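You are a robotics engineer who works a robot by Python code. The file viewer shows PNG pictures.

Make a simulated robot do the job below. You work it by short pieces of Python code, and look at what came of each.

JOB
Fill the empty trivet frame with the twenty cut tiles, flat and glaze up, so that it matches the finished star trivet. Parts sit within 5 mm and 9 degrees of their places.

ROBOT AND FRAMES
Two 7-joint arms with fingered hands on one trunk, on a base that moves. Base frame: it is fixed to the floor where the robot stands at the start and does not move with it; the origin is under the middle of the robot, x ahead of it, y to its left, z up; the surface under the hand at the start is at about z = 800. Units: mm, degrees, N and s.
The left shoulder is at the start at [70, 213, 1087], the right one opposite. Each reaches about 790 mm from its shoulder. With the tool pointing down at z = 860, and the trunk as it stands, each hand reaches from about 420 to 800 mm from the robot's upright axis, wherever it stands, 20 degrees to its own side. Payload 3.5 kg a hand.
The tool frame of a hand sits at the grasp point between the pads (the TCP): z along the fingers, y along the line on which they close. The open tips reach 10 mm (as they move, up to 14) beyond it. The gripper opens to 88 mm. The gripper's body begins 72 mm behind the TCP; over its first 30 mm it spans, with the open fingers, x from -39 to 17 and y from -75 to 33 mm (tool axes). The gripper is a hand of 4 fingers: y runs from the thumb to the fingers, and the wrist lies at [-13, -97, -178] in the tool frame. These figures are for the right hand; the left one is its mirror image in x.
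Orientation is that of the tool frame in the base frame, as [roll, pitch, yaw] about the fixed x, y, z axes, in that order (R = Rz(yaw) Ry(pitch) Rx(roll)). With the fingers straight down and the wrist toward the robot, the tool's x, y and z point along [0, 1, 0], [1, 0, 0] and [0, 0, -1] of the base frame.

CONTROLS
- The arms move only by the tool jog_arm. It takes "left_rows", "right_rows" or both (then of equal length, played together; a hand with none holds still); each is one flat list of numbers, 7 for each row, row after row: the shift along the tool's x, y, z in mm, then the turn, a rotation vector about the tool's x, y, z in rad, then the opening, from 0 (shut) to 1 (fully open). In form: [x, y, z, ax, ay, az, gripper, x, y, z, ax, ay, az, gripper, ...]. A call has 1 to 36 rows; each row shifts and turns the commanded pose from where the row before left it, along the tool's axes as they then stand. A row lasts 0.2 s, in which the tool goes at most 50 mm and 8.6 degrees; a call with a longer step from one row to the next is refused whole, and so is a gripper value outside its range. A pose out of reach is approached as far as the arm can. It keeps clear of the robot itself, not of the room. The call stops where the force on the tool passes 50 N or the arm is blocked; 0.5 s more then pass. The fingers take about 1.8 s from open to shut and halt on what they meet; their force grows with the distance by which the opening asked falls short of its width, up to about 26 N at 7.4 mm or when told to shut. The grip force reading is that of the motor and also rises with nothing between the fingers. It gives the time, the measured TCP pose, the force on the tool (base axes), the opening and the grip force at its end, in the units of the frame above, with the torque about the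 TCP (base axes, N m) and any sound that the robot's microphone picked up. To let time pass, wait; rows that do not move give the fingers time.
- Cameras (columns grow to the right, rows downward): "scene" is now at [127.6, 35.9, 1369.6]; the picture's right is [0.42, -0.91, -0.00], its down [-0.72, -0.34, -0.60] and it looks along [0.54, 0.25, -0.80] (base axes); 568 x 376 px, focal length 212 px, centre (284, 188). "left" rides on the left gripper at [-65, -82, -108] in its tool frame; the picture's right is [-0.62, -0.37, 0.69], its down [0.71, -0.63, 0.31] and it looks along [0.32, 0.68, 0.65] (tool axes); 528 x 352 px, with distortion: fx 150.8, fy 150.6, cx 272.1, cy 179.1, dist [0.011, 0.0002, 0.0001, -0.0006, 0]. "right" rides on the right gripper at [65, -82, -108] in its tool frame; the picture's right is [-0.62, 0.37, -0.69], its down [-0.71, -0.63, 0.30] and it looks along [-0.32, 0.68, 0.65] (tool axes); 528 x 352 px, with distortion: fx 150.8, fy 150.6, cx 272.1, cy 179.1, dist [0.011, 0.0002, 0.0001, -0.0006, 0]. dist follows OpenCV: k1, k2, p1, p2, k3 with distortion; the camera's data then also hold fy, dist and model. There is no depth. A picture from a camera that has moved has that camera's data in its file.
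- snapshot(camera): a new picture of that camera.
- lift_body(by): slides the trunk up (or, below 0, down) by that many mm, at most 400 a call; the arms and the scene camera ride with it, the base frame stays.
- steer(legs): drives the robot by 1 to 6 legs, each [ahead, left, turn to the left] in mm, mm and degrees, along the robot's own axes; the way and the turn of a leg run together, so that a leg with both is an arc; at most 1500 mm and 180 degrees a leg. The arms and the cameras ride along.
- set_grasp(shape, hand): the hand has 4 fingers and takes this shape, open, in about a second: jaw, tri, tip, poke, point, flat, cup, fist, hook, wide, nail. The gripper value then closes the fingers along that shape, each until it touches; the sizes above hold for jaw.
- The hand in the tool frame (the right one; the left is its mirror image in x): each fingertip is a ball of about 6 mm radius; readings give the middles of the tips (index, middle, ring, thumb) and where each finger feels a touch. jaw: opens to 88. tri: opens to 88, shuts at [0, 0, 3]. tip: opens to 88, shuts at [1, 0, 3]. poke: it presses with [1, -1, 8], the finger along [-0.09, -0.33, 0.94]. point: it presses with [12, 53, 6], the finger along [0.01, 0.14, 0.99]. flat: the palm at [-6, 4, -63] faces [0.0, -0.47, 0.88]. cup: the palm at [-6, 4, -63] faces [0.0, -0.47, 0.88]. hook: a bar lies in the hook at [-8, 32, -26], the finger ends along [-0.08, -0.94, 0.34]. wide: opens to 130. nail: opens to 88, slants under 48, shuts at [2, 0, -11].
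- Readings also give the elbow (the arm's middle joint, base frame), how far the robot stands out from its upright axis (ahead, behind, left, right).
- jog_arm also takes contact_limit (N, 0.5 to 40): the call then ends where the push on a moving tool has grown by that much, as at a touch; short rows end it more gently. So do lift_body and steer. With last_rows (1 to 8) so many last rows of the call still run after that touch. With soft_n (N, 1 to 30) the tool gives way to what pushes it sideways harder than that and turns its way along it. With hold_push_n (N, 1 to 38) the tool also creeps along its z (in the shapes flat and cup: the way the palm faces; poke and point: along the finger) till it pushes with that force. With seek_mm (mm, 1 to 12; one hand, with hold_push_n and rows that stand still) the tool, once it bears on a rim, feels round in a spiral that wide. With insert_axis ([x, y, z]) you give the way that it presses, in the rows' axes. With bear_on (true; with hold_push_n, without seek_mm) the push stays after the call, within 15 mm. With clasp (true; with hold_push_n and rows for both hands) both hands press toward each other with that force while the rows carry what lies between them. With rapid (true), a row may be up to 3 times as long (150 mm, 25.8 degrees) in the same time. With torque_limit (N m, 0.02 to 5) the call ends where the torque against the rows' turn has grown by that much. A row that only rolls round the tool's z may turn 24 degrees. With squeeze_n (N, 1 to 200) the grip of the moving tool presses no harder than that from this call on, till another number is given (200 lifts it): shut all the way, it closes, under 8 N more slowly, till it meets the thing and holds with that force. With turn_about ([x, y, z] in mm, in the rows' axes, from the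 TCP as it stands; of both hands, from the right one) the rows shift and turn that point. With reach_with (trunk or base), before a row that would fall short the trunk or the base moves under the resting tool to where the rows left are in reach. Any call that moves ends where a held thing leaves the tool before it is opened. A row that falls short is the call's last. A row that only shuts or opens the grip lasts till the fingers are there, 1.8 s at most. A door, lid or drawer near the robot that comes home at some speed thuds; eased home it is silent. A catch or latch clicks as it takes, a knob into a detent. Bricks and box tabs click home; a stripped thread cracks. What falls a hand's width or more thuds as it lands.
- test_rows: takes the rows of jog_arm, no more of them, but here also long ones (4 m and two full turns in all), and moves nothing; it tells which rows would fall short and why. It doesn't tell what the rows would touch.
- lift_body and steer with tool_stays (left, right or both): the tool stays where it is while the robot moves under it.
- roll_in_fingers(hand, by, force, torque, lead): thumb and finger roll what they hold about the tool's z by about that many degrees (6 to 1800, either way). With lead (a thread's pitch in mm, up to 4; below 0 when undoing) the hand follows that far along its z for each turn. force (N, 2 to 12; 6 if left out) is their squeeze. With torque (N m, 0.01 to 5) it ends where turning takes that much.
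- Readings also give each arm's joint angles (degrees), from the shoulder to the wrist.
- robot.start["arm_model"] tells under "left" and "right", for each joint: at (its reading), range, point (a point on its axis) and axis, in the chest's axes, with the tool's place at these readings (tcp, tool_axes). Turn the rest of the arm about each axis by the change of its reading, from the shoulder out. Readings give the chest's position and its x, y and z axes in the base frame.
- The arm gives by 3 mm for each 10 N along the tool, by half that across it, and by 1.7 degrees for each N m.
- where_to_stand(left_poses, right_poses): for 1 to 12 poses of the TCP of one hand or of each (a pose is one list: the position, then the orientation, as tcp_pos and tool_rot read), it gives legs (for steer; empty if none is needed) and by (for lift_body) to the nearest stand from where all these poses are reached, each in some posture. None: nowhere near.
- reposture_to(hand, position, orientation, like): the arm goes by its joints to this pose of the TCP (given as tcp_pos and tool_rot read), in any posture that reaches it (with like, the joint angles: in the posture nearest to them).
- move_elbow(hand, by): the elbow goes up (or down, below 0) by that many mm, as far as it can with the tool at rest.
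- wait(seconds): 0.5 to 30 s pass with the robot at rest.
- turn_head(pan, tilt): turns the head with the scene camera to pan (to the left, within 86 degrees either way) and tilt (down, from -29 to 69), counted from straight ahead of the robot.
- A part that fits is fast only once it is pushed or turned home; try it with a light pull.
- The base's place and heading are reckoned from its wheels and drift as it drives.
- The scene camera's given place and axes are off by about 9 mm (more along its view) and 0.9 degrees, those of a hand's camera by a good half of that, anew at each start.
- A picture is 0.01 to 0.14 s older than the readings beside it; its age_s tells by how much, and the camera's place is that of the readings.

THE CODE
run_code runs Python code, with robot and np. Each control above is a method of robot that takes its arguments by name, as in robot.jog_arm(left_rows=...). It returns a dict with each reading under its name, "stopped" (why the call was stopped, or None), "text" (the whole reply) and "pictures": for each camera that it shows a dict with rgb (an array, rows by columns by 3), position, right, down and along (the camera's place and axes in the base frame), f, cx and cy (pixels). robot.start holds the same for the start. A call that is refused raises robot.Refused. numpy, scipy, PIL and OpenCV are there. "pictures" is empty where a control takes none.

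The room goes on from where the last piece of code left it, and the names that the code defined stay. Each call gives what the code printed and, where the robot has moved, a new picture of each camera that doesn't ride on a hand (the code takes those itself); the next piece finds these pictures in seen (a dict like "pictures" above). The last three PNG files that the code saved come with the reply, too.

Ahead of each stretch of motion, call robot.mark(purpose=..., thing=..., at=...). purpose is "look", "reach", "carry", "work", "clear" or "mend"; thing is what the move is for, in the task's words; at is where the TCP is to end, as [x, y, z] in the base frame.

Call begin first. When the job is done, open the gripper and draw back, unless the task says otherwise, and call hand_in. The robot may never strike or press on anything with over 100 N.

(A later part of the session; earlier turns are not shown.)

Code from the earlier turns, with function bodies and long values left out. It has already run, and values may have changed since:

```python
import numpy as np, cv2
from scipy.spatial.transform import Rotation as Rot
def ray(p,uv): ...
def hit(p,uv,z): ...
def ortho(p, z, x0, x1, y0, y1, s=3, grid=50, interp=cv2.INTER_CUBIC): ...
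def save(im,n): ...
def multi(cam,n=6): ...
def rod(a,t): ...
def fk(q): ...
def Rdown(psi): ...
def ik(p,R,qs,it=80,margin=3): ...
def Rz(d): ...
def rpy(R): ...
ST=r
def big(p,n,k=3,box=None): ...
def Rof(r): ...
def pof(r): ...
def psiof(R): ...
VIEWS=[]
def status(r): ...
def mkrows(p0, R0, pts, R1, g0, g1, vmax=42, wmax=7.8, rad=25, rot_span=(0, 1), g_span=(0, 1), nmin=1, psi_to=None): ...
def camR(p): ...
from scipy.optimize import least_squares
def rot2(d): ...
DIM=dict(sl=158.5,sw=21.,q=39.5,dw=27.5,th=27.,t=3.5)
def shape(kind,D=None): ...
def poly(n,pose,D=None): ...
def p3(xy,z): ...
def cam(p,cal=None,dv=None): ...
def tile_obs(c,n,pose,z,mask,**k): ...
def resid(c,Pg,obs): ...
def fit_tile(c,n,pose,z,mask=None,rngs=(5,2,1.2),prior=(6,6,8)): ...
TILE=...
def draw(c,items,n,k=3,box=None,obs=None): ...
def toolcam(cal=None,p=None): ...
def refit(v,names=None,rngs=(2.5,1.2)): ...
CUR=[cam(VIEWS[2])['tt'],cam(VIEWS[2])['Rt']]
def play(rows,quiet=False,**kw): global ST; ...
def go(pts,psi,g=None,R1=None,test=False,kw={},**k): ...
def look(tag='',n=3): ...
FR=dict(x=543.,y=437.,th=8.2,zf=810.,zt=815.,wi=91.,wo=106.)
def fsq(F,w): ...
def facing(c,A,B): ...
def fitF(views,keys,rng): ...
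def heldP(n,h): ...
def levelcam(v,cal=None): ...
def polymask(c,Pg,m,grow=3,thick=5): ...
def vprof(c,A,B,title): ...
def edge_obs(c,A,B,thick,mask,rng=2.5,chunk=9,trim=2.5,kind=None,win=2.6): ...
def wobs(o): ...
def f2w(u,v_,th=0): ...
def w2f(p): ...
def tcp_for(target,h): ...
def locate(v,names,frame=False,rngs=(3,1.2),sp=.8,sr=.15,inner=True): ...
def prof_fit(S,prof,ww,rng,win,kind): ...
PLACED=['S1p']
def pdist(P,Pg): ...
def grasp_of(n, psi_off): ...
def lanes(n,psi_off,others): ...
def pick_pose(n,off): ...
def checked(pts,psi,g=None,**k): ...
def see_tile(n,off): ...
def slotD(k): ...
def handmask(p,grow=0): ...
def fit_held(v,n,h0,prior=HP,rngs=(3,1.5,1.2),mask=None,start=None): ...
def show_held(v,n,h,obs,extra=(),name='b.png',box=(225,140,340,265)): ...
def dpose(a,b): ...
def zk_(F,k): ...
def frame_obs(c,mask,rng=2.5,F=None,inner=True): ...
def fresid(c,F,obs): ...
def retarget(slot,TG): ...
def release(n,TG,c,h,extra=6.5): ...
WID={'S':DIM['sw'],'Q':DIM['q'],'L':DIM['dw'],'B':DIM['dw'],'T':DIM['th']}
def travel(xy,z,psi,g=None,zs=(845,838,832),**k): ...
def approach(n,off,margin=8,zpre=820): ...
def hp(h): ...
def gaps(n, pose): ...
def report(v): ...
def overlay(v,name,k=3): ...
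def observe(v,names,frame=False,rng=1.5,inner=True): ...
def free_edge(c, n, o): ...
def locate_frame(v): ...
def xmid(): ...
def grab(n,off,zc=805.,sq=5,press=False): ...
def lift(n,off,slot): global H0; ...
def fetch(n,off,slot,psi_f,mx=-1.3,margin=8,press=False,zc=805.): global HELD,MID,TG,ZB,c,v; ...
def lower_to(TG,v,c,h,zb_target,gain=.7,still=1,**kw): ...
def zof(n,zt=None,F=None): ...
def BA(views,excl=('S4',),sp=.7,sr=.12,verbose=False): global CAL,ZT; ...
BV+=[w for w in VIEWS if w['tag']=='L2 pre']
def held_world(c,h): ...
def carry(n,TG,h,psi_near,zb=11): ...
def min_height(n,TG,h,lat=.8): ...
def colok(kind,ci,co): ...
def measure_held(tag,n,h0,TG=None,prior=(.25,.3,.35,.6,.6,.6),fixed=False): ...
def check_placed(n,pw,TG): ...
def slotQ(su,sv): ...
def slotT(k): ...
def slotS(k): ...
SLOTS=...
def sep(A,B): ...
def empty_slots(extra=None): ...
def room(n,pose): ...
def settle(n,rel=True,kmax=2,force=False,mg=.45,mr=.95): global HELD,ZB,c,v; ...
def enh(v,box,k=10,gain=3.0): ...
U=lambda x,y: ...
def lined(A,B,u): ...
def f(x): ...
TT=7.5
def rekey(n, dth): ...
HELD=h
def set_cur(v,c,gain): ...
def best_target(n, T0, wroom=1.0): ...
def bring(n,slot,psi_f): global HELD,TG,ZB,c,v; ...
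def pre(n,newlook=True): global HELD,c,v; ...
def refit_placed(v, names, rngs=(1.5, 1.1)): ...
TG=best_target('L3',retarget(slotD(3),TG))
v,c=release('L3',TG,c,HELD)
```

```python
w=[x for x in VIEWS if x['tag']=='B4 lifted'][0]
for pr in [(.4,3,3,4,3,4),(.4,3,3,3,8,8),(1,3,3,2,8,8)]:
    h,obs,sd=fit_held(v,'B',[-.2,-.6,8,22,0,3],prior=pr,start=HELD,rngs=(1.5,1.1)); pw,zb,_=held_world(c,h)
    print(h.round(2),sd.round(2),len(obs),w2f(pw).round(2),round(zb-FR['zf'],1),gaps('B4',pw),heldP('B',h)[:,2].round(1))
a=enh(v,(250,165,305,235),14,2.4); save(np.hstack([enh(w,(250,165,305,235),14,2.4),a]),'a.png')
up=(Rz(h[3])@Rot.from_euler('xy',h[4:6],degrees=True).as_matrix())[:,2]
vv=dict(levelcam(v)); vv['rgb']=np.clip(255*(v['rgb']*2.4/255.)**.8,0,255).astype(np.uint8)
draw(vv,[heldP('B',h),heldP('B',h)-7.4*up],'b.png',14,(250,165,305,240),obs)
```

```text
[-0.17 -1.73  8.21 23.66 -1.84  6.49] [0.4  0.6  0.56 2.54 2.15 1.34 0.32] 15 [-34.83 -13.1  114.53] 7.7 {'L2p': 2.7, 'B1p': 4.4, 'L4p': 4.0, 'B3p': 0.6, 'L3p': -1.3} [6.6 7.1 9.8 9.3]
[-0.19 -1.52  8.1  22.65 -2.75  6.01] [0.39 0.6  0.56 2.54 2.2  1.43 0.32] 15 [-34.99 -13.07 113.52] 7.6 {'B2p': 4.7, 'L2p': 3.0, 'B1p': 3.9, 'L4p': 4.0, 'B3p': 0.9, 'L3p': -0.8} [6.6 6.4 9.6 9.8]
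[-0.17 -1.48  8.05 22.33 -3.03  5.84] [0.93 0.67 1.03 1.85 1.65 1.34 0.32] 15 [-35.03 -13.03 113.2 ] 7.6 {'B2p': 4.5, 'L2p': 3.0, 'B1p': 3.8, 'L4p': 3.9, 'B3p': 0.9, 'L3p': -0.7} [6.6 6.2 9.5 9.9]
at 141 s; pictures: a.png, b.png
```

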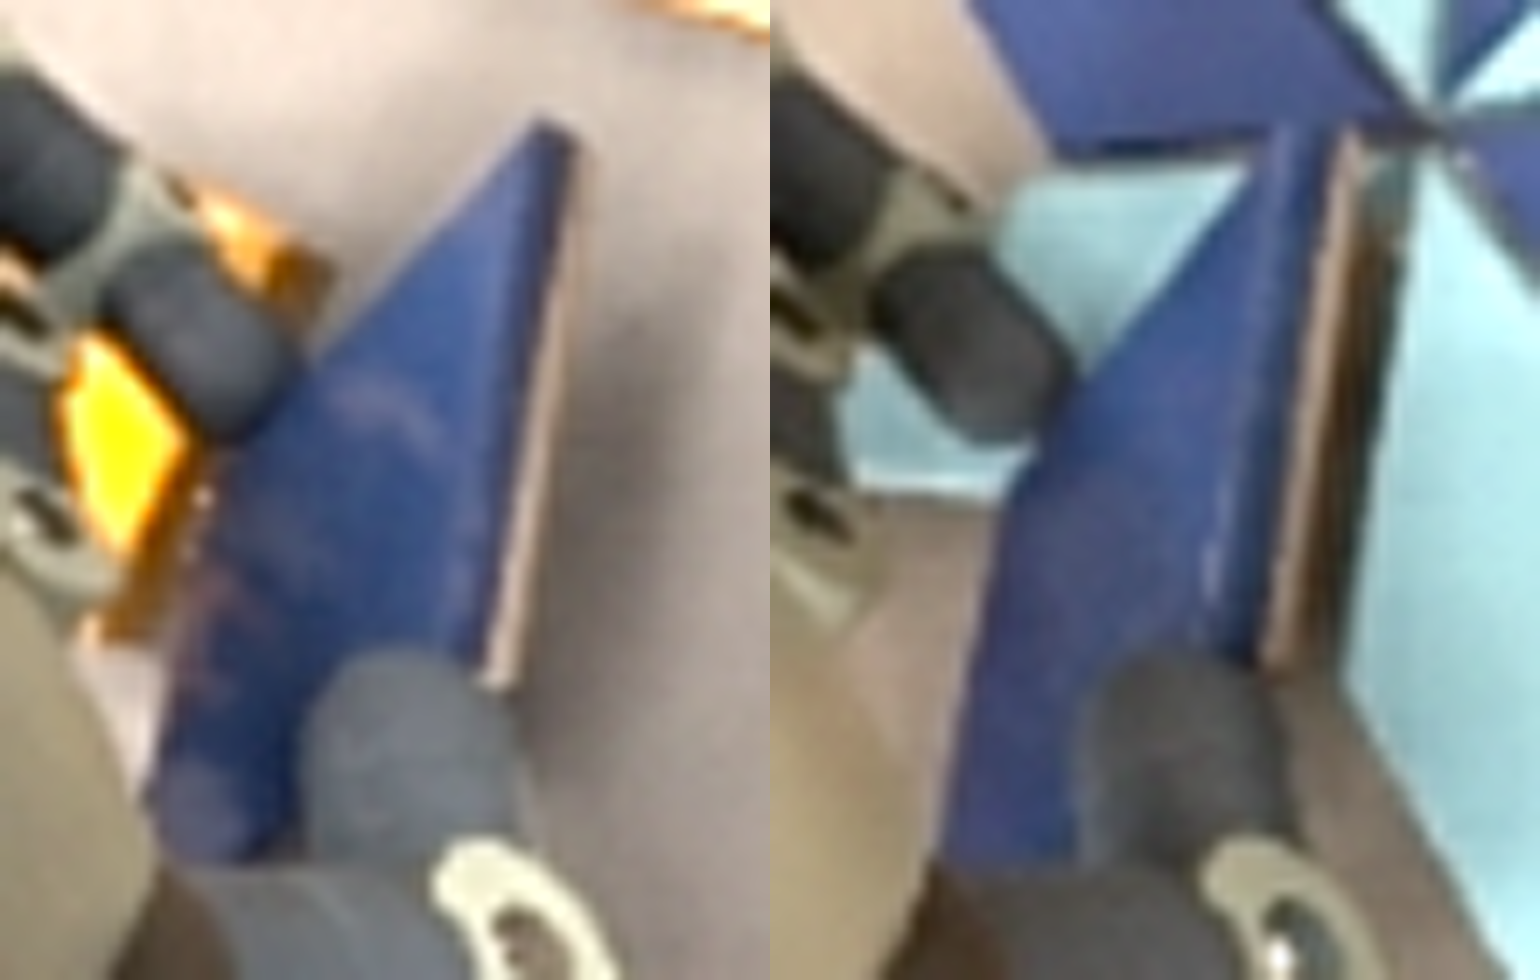

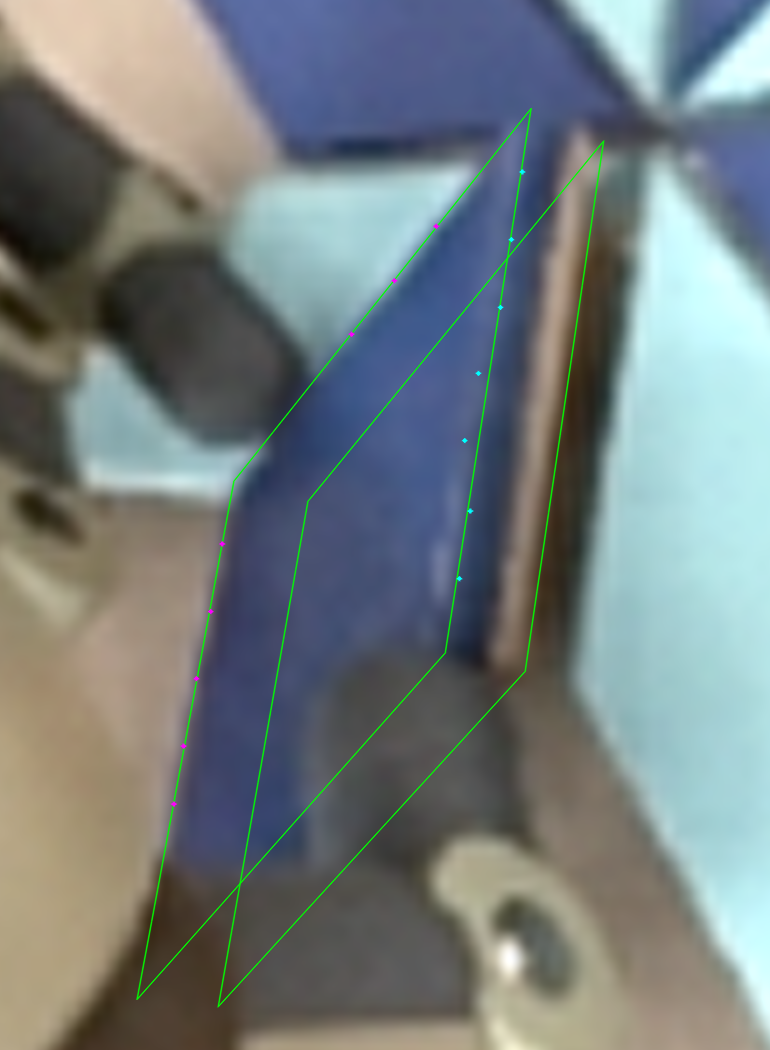

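```python
HELD=np.array([-.2,-1.3,8.1,22.6,-2.8,6.5])
TG=best_target('B4',retarget(slotD(4),TG))
TG[:2]+=rot2(FR['th'])@[-.3,-.1]
print(gaps('B4',TG),room('B4',TG))
r=lower_to(TG,v,c,HELD,4.9,gain=.6)
v=look('B4 low'); h,obs,sd=fit_held(v,'B',HELD,prior=(.4,1,1,1.5,3,3),rngs=(1.2,)); print(h.round(2),sd.round(2),len(obs),ST['left_touch'])
v['mask']=polymask(levelcam(v),heldP('B',h),handmask(v),grow=1,thick=7); c=locate_frame(v)
for x in (h,HELD):
    pw,zb,_=held_world(c,x); print(dpose(pw,TG).round(2),zb-FR['zf'],gaps('B4',pw),room('B4',pw))
save(enh(v,(250,160,310,240),13,2.2),'a.png')
```

```text
target shift [-0.61 -0.47 -0.08] gaps {'L1p': 4.1, 'B2p': 3.9, 'L2p': 1.8, 'B1p': 2.2, 'L4p': 3.8, 'B3p': 2.4, 'L3p': 1.5} room {'Tt2': 1.6, 'QNR': 1.4}
{'L1p': 4.4, 'B2p': 4.2, 'L2p': 1.9, 'B1p': 2.3, 'L4p': 4.1, 'B3p': 2.7, 'L3p': 1.6} {'Tt2': 1.5, 'Ss2': 2.4, 'QNR': 1.3}
t 142.2 stop None pos [502.0, 422.1, 817.0] rot [-179.7, 0.2, -173.1] F [-0.8, 1.2, -0.8] gap 21.8 gf 5.2 tips [-2.2, 17.5, -11.3] [-2.2, -18.8, -10.6]
[-0.24 -0.86  8.15 22.03  2.62  6.45] [0.39 0.95 0.63 1.54 1.76 2.6  0.06] 3 [[1.0, 13.3, -6.1], None, None, [0.1, -14.3, -6.1]]
 loc B4 low dv [-0.11 -1.22 -0.11  0.03  0.1   0.01] sd [0.06 0.03 0.06] rms 0.59 n 160 | tcp [500.34 421.5  816.37] psi 96.95 vs cmd [-0.51 -0.41 -0.4 ]
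[-1.42 -0.53 -0.51] 4.5533086573052515 {'L2p': 2.2, 'B1p': 2.7, 'B3p': 4.2, 'L3p': 2.4} {'Tt2': 0.6, 'Ss2': 0.8, 'QNR': 0.7}
[-0.57 -0.33  0.06] 4.507575886712289 {'B2p': 4.8, 'L2p': 2.1, 'B1p': 2.6, 'L4p': 4.7, 'B3p': 3.3, 'L3p': 1.9} {'Tt2': 1.4, 'Ss2': 1.8, 'QNR': 0.9}
at 142 s; pictures: scene, a.png
```

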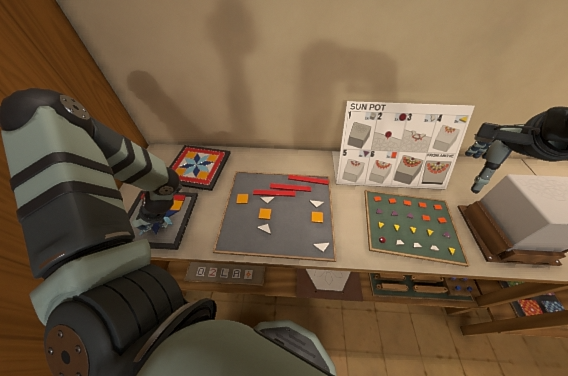

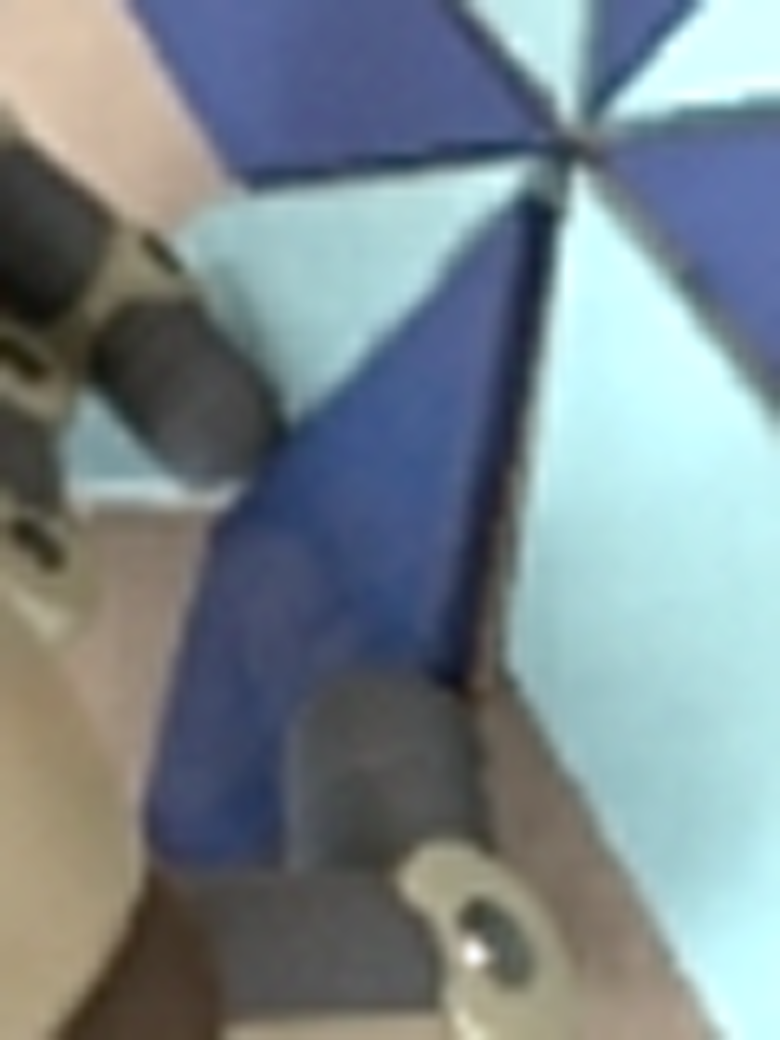

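```python
for st in ([-.3,-.8,8,22,5,4,],[-.3,-.8,8,22,8,2]):
    h,obs,sd=fit_held(v,'B',[-.3,-1,8,22.3,3,4],prior=(.4,1.2,1.5,1.5,8,8),start=st,rngs=(2.5,1.5,1.1)); pw,zb,_=held_world(c,h)
    print(h.round(2),sd.round(2),len(obs),w2f(pw).round(2),round(zb-FR['zf'],1),gaps('B4',pw),room('B4',pw),heldP('B',h)[:,2].round(1))
up=(Rz(h[3])@Rot.from_euler('xy',h[4:6],degrees=True).as_matrix())[:,2]
vv=dict(levelcam(v)); vv['rgb']=np.clip(255*(v['rgb']*2.2/255.)**.8,0,255).astype(np.uint8)
draw(vv,[heldP('B',h)],'b.png',13,(250,160,310,240),obs)
```

```text
[-0.47 -0.25  6.89 24.35  2.69 -0.82] [0.41 0.61 0.57 2.02 2.08 1.58 0.24] 15 [-37.64 -15.1  114.22] 3.3 {'L2p': 3.4, 'B1p': 4.9, 'B3p': 4.0, 'L3p': 0.9} {'Tt2': -0.0, 'Ss2': 0.6, 'QNR': 0.1} [7.1 8.5 6.7 5.2]
[-0.47 -0.21  6.86 24.38  2.61 -0.95] [0.41 0.61 0.58 2.03 2.1  1.61 0.25] 15 [-37.68 -15.09 114.25] 3.3 {'L2p': 3.5, 'B1p': 4.9, 'B3p': 4.1, 'L3p': 0.8} {'Tt2': -0.1, 'Ss2': 0.5, 'QNR': 0.1} [7.1 8.4 6.6 5.3]
at 142 s; pictures: b.png
```

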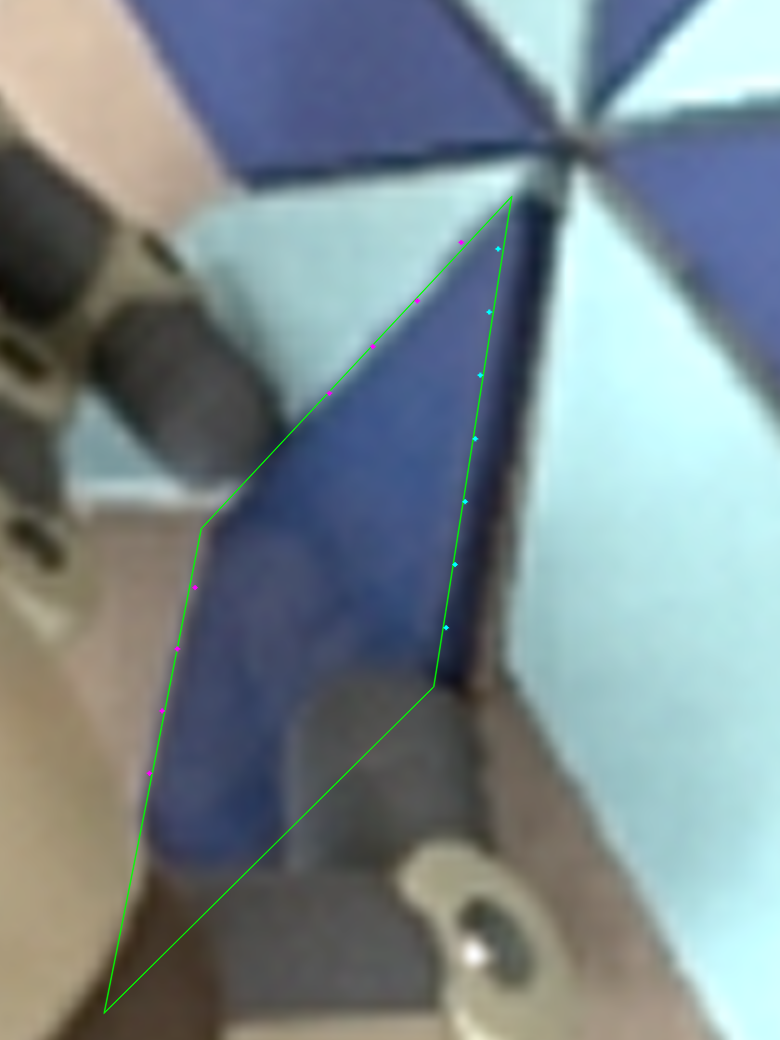

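```python
HELD=np.array([-.45,-.3,6.95,23.5,2.2,-.5])
TG[:2]+=rot2(FR['th'])@[.3,.05]
pw,zb,_=held_world(c,HELD)
r=lower_to(TG,v,c,HELD,zb-FR['zf'],gain=.6)
v=look('B4 low'); h,obs,sd=fit_held(v,'B',HELD,prior=(.4,1,1,1.2,4,4),rngs=(2,1.2)); print(h.round(2),sd.round(2),len(obs),ST['left_touch'])
v['mask']=polymask(levelcam(v),heldP('B',h),handmask(v),grow=1,thick=7); c=locate_frame(v)
for x in (h,HELD):
    pw,zb,_=held_world(c,x); print(dpose(pw,TG).round(2),zb-FR['zf'],gaps('B4',pw),room('B4',pw))
vv=dict(levelcam(v)); vv['rgb']=np.clip(255*(v['rgb']*2.2/255.)**.8,0,255).astype(np.uint8)
save(np.hstack([enh(v,(250,160,310,240),13,2.2),draw(vv,[heldP('B',h)],None,13,(250,160,310,240),obs)]),'a.png')
```

```text
t 143.0 stop None pos [503.0, 421.7, 816.6] rot [179.9, 0.0, -174.0] F [0.0, 0.2, -0.3] gap 21.8 gf 5.1 tips [-2.9, 17.3, -10.3] [-2.2, -18.8, -10.6]
[-0.54  1.91  6.91 23.95  1.13  4.23] [0.38 0.6  0.53 1.18 1.2  1.36 0.2 ] 15 [[1.6, 13.3, -6.2], None, None, [0.4, -13.8, -5.5]]
 loc B4 low dv [-0.24  0.1  -0.73  0.11  0.06 -0.02] sd [0.06 0.03 0.06] rms 0.64 n 155 | tcp [503.61 421.75 816.91] psi 95.94 vs cmd [ 0.87 -0.34  0.54]
[-1.16 -0.82  0.38] 3.8531675643573635 {'L2p': 2.1, 'B1p': 2.6, 'B3p': 3.7, 'L3p': 2.1} {'Tt2': 1.4, 'Ss2': 1.6, 'QNR': 0.3}
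[ 0.83 -0.46 -0.06] 3.892494574324701 {'L1p': 3.9, 'B2p': 3.1, 'L2p': 0.8, 'B1p': 2.2, 'L4p': 3.3, 'B3p': 2.2, 'L3p': 2.0} {'QNR': 0.8}
at 143 s; pictures: scene, a.png
```

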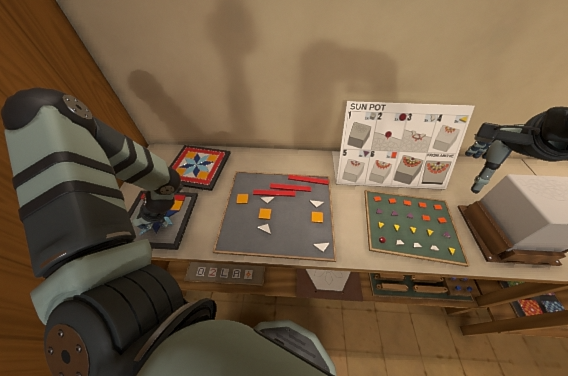

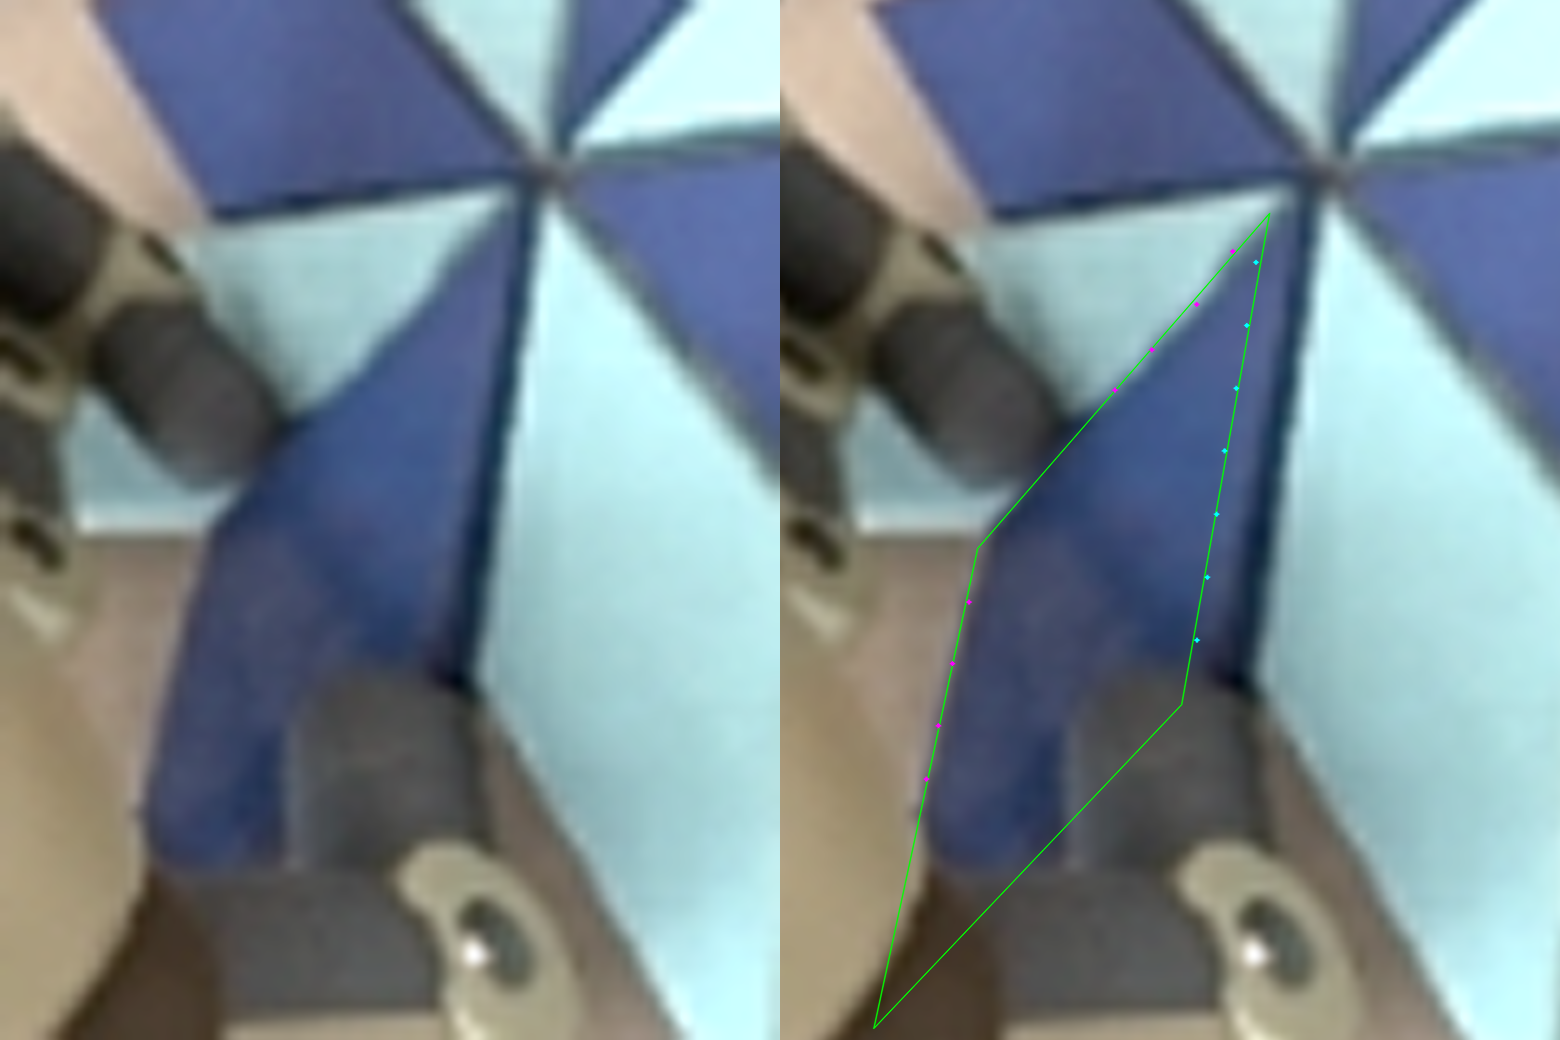

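```python
v,c=release('B4',TG,c,HELD); BV.append(v); print(gaps('B4',TILE['B4p']),room('B4',TILE['B4p']))
save(enh(v,(250,160,310,240),13,2.2),'a.png')
save(ortho(c,zof('p'),425,650,330,555,s=5,grid=0),'b.png')
```

```text
t 144.6 stop None pos [502.9, 421.6, 816.6] rot [179.9, 0.0, -174.0] F [-0.6, 0.2, 1.2] gap 32.7 gf 0.1 tips [-1.9, 23.0, -10.8] [-0.3, -23.4, -11.1]
 loc B4 released dv [-0.27  0.22 -0.5   0.1   0.04 -0.01] sd [0.06 0.03 0.06] rms 0.6 n 158 | tcp [503.46 421.75 817.15] psi 95.94 vs cmd [-0.15  0.    0.24]
 placed B4p [-33.8  -15.69 113.16] off target [ 1.3  -0.89  0.74] vs held [ 0.47 -0.42  0.8 ] sd [0.44 0.5  0.98 0.1 ] 4
{'L1p': 3.7, 'B2p': 2.8, 'L2p': 0.3, 'B1p': 2.1, 'L4p': 3.2, 'B3p': 2.0, 'L3p': 2.0} {'QNR': 0.1}
at 145 s; pictures: scene, c.png, a.png, b.png
```

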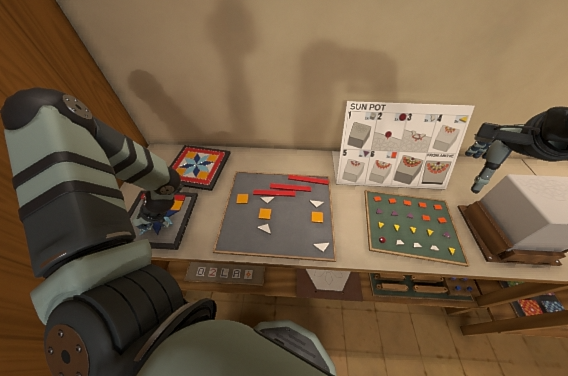

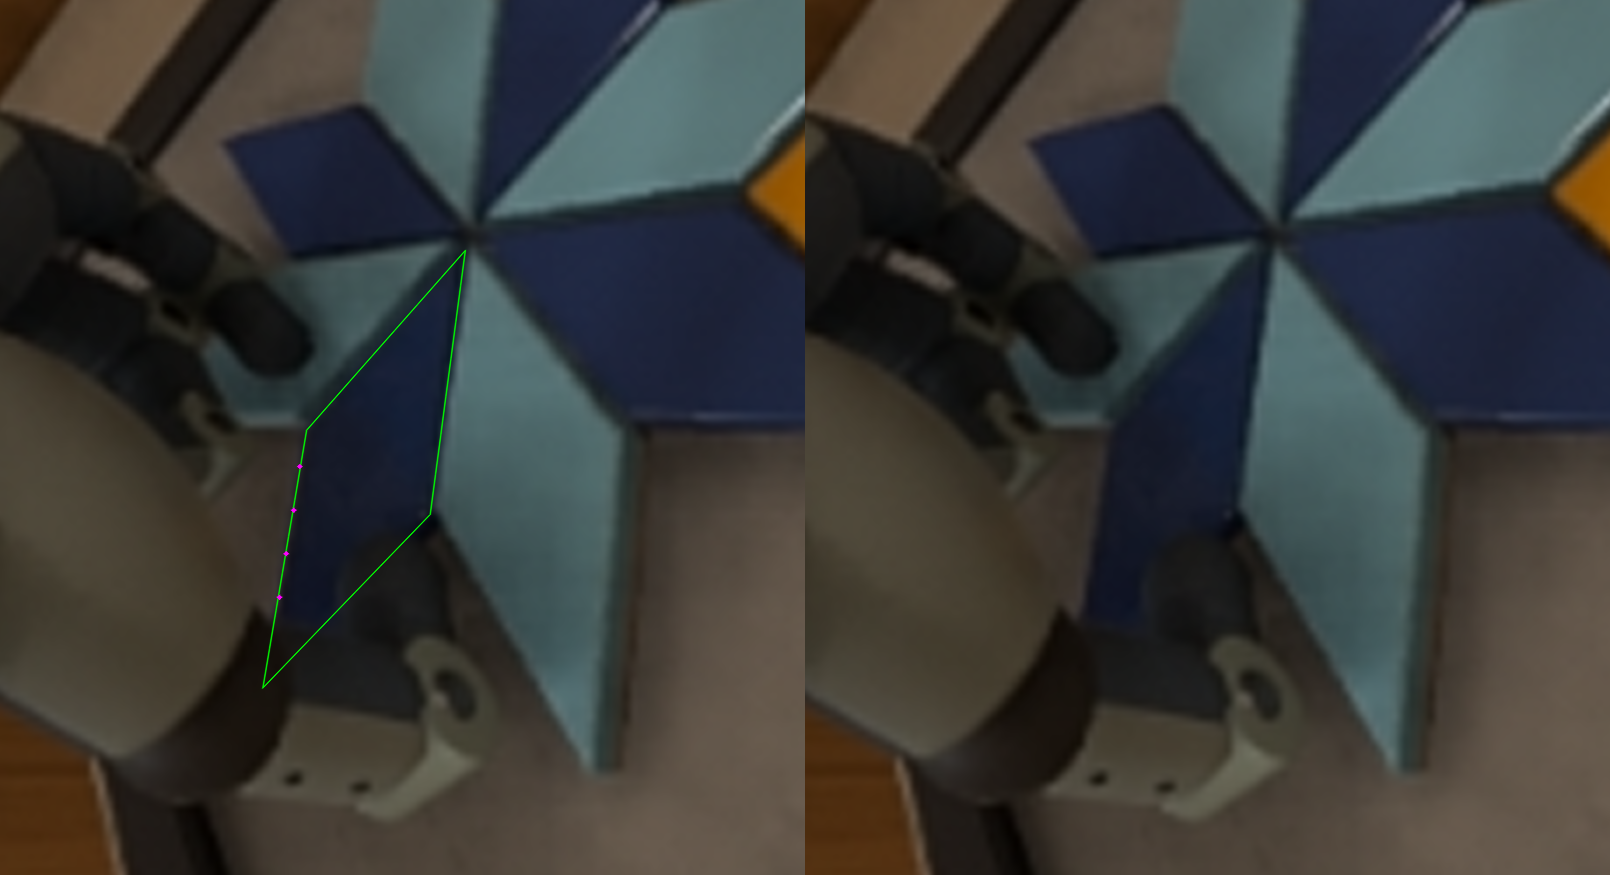

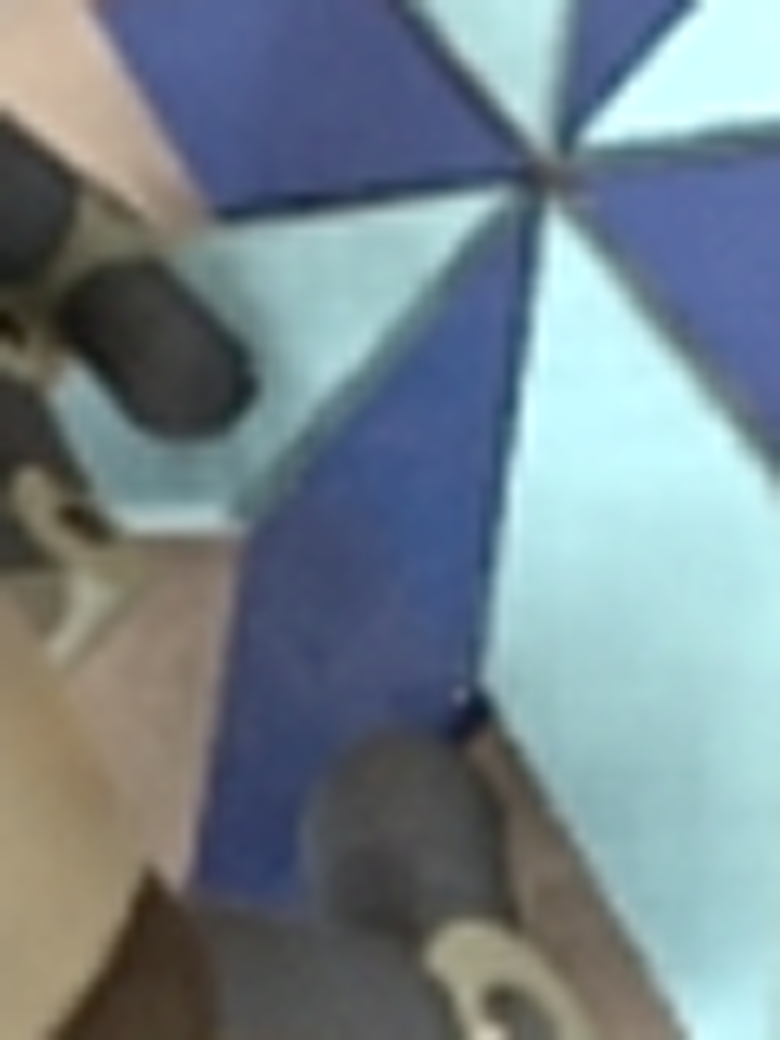

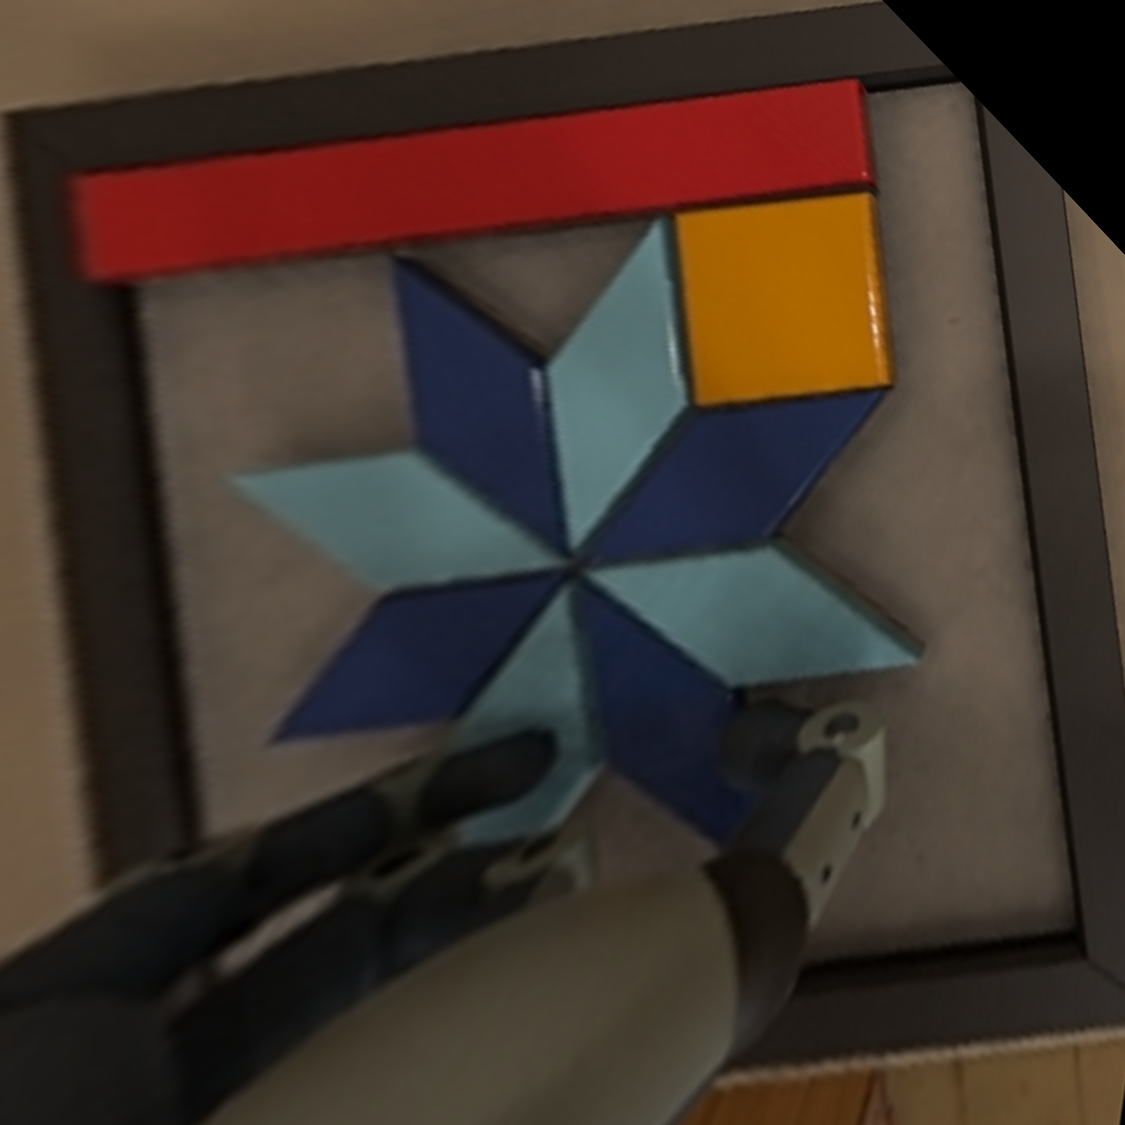

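```python
def min_height(n,TG,h,lat=.8):
    xy,psi=tcp_for(TG,h); zb=h[2]-TT; need=max(.3,zb-4.3+.3); who=''
    w=WID[n[0]]; x0=h[0]-(DIM['th']/6*np.cos(np.radians(h[3])) if n[0]=='T' else 0)
    for nm,t,kn,r1 in (('index',[-2,x0+w/2+4.2],np.array([15,7.]),8),('thumb',[-2,x0-w/2-4.8],np.array([-18.5,6.5]),8.5)):
        z0=(10.3 if nm=='index' else 10.8)-zb
        for op in (0,2.5,5):
            for s in np.linspace(0,1,6):
                P=xy+rot2(psi)@[t[1]+np.sign(kn[0])*op+s*kn[0],t[0]+op*.15]; z=z0+s*kn[1]; r=6+s*(r1-6)
                obst=[(max(0,pdist(P,poly(o,TILE[o]))-lat),TT+.2,o) for o in PLACED if o!=n+'p']
                obst.append((max(0,-pdist(P,fsq(FR,FR['wi']+.5))-lat),4.9,'rim'))
                for d,ht,o in obst:
                    if d<r:
                        q=ht+np.sqrt(r*r-d*d)-z+.3
                        if q>need: need=q; who=nm+' '+o
    return round(float(need),1),who
def bring(n,slot,psi_f):
    global TG,HELD,v,c,ZB
    T=f2w(*slot); per=360 if n[0]=='T' else (90 if n[0]=='Q' else 180); T[2]+=per*np.round((psi_f+FR['th']-(T[2]-HELD[3]))/per)
    ZB=min_height(n,T,HELD); print(' release height',ZB,'psi',T[2]-HELD[3]); ZB=ZB[0]
    TG=carry(n,T,HELD,psi_f+FR['th'],zb=max(ZB+5,12.5))
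    pre(n)
CUR[:]=[c['tt'],c['Rt']]
fetch('Q1',0,SLOTS['QNR']+[0,-.7,0],0,mx=-1.2,zc=804.4)
refit_placed(v,['L2p','B4p','L3p','B2p','B3p']); overlay(v,'c.png')
```

```text
t 148.1 stop None pos [662.5, 178.6, 821.4] rot [179.9, 0.3, 101.1] F [-0.3, 0.2, -0.8] gap 44.7 gf 0.1 tips [0.1, 29.2, -10.2] [0.4, -29.8, -11.2]
  rows 15 ztr 845 bow 0 q [124.1, 36.5, 3.7, 115.7, 19.2, 33.9, -5.3] elbow [495.2, 251.8, 1274.6]
 loc Q1 above dv [ 0.98 -0.18 -0.59 -0.02  0.09  0.07] sd [0.08 0.05 0.12] rms 0.66 n 133 | tcp [661.93 178.49 821.09] psi 11.07 vs cmd [0.67 0.47 1.09]
 tile Q1 [660.95 176.69  11.12] moved [-0.05 -0.06  0.2 ] sd [0.11 0.1  0.5  0.02] 10
t 150.0 stop None pos [662.3, 180.3, 803.0] rot [179.9, -0.2, 101.0] F [0.3, 0.8, -0.2] gap 36.9 gf 5.3 tips [-0.9, 22.3, -10.9] [-0.5, -25.2, -10.9]
  touch [[-1.5, 19.5, -8.5], None, None, [-0.5, -20.2, -10.8]]
t 150.8 stop None pos [660.5, 179.2, 819.5] rot [180.0, -0.1, 101.0] F [0.3, -0.2, -0.6] gap 34.8 gf 5.2 tips [-0.9, 22.3, -10.9] [-0.8, -24.1, -10.9]
  touch [[-1.4, 18.0, -10.9], None, None, [-0.7, -19.6, -11.2]]
 held [-0.43 -2.35 12.66  0.06 -0.02  1.3 ] sd [0.34 0.26 0.54 0.74 1.16 0.56 0.05] 10
 loc Q1 lifted dv [ 0.73  0.13 -1.19 -0.08  0.02  0.04] sd [0.08 0.05 0.15] rms 0.68 n 124 | tcp [660.99 178.59 820.24] psi 11.14 vs cmd [-0.21  0.63 -0.16]
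 release height (8.9, 'index L2p') psi 7.019444527460727
t 153.1 stop None pos [496.0, 388.2, 821.2] rot [179.9, -0.2, 96.8] F [-0.3, -0.2, -0.6] gap 34.7 gf 4.8 tips [-0.9, 22.3, -10.9] [-0.8, -24.1, -10.9]
  rows 9 ztr 845 bow 0 q [150.2, 57.3, -67.6, 120.5, -43.0, 21.6, -62.9] elbow [384.3, 371.9, 1277.5]
  touch [[-1.2, 19.5, -11.4], None, None, [-0.6, -18.7, -10.8]]
 lifted [-0.43 -2.35 12.66  0.06 -0.02  1.3 ] 
 loose  [-0.19 -1.69 12.26  0.53  0.08  1.08] [0.34 0.28 0.57 0.85 1.27 0.58 0.16] 9 
 tight  [-0.53 -1.96 12.67  0.12 -0.11  1.33] 0.16
 loc Q1 pre dv [-0.6  -0.21 -0.55  0.    0.09 -0.  ] sd [0.12 0.12 0.27] rms 0.37 n 39 | tcp [494.67 387.66 820.19] psi 6.89 vs cmd [ 0.75 -0.3  -1.02]
 in frame [-47.94 -49.33   0.13] bottom over floor 12.68 off target [0.82 0.14 0.13]
at 153 s; pictures: scene, a.png, b.png, c.png
```

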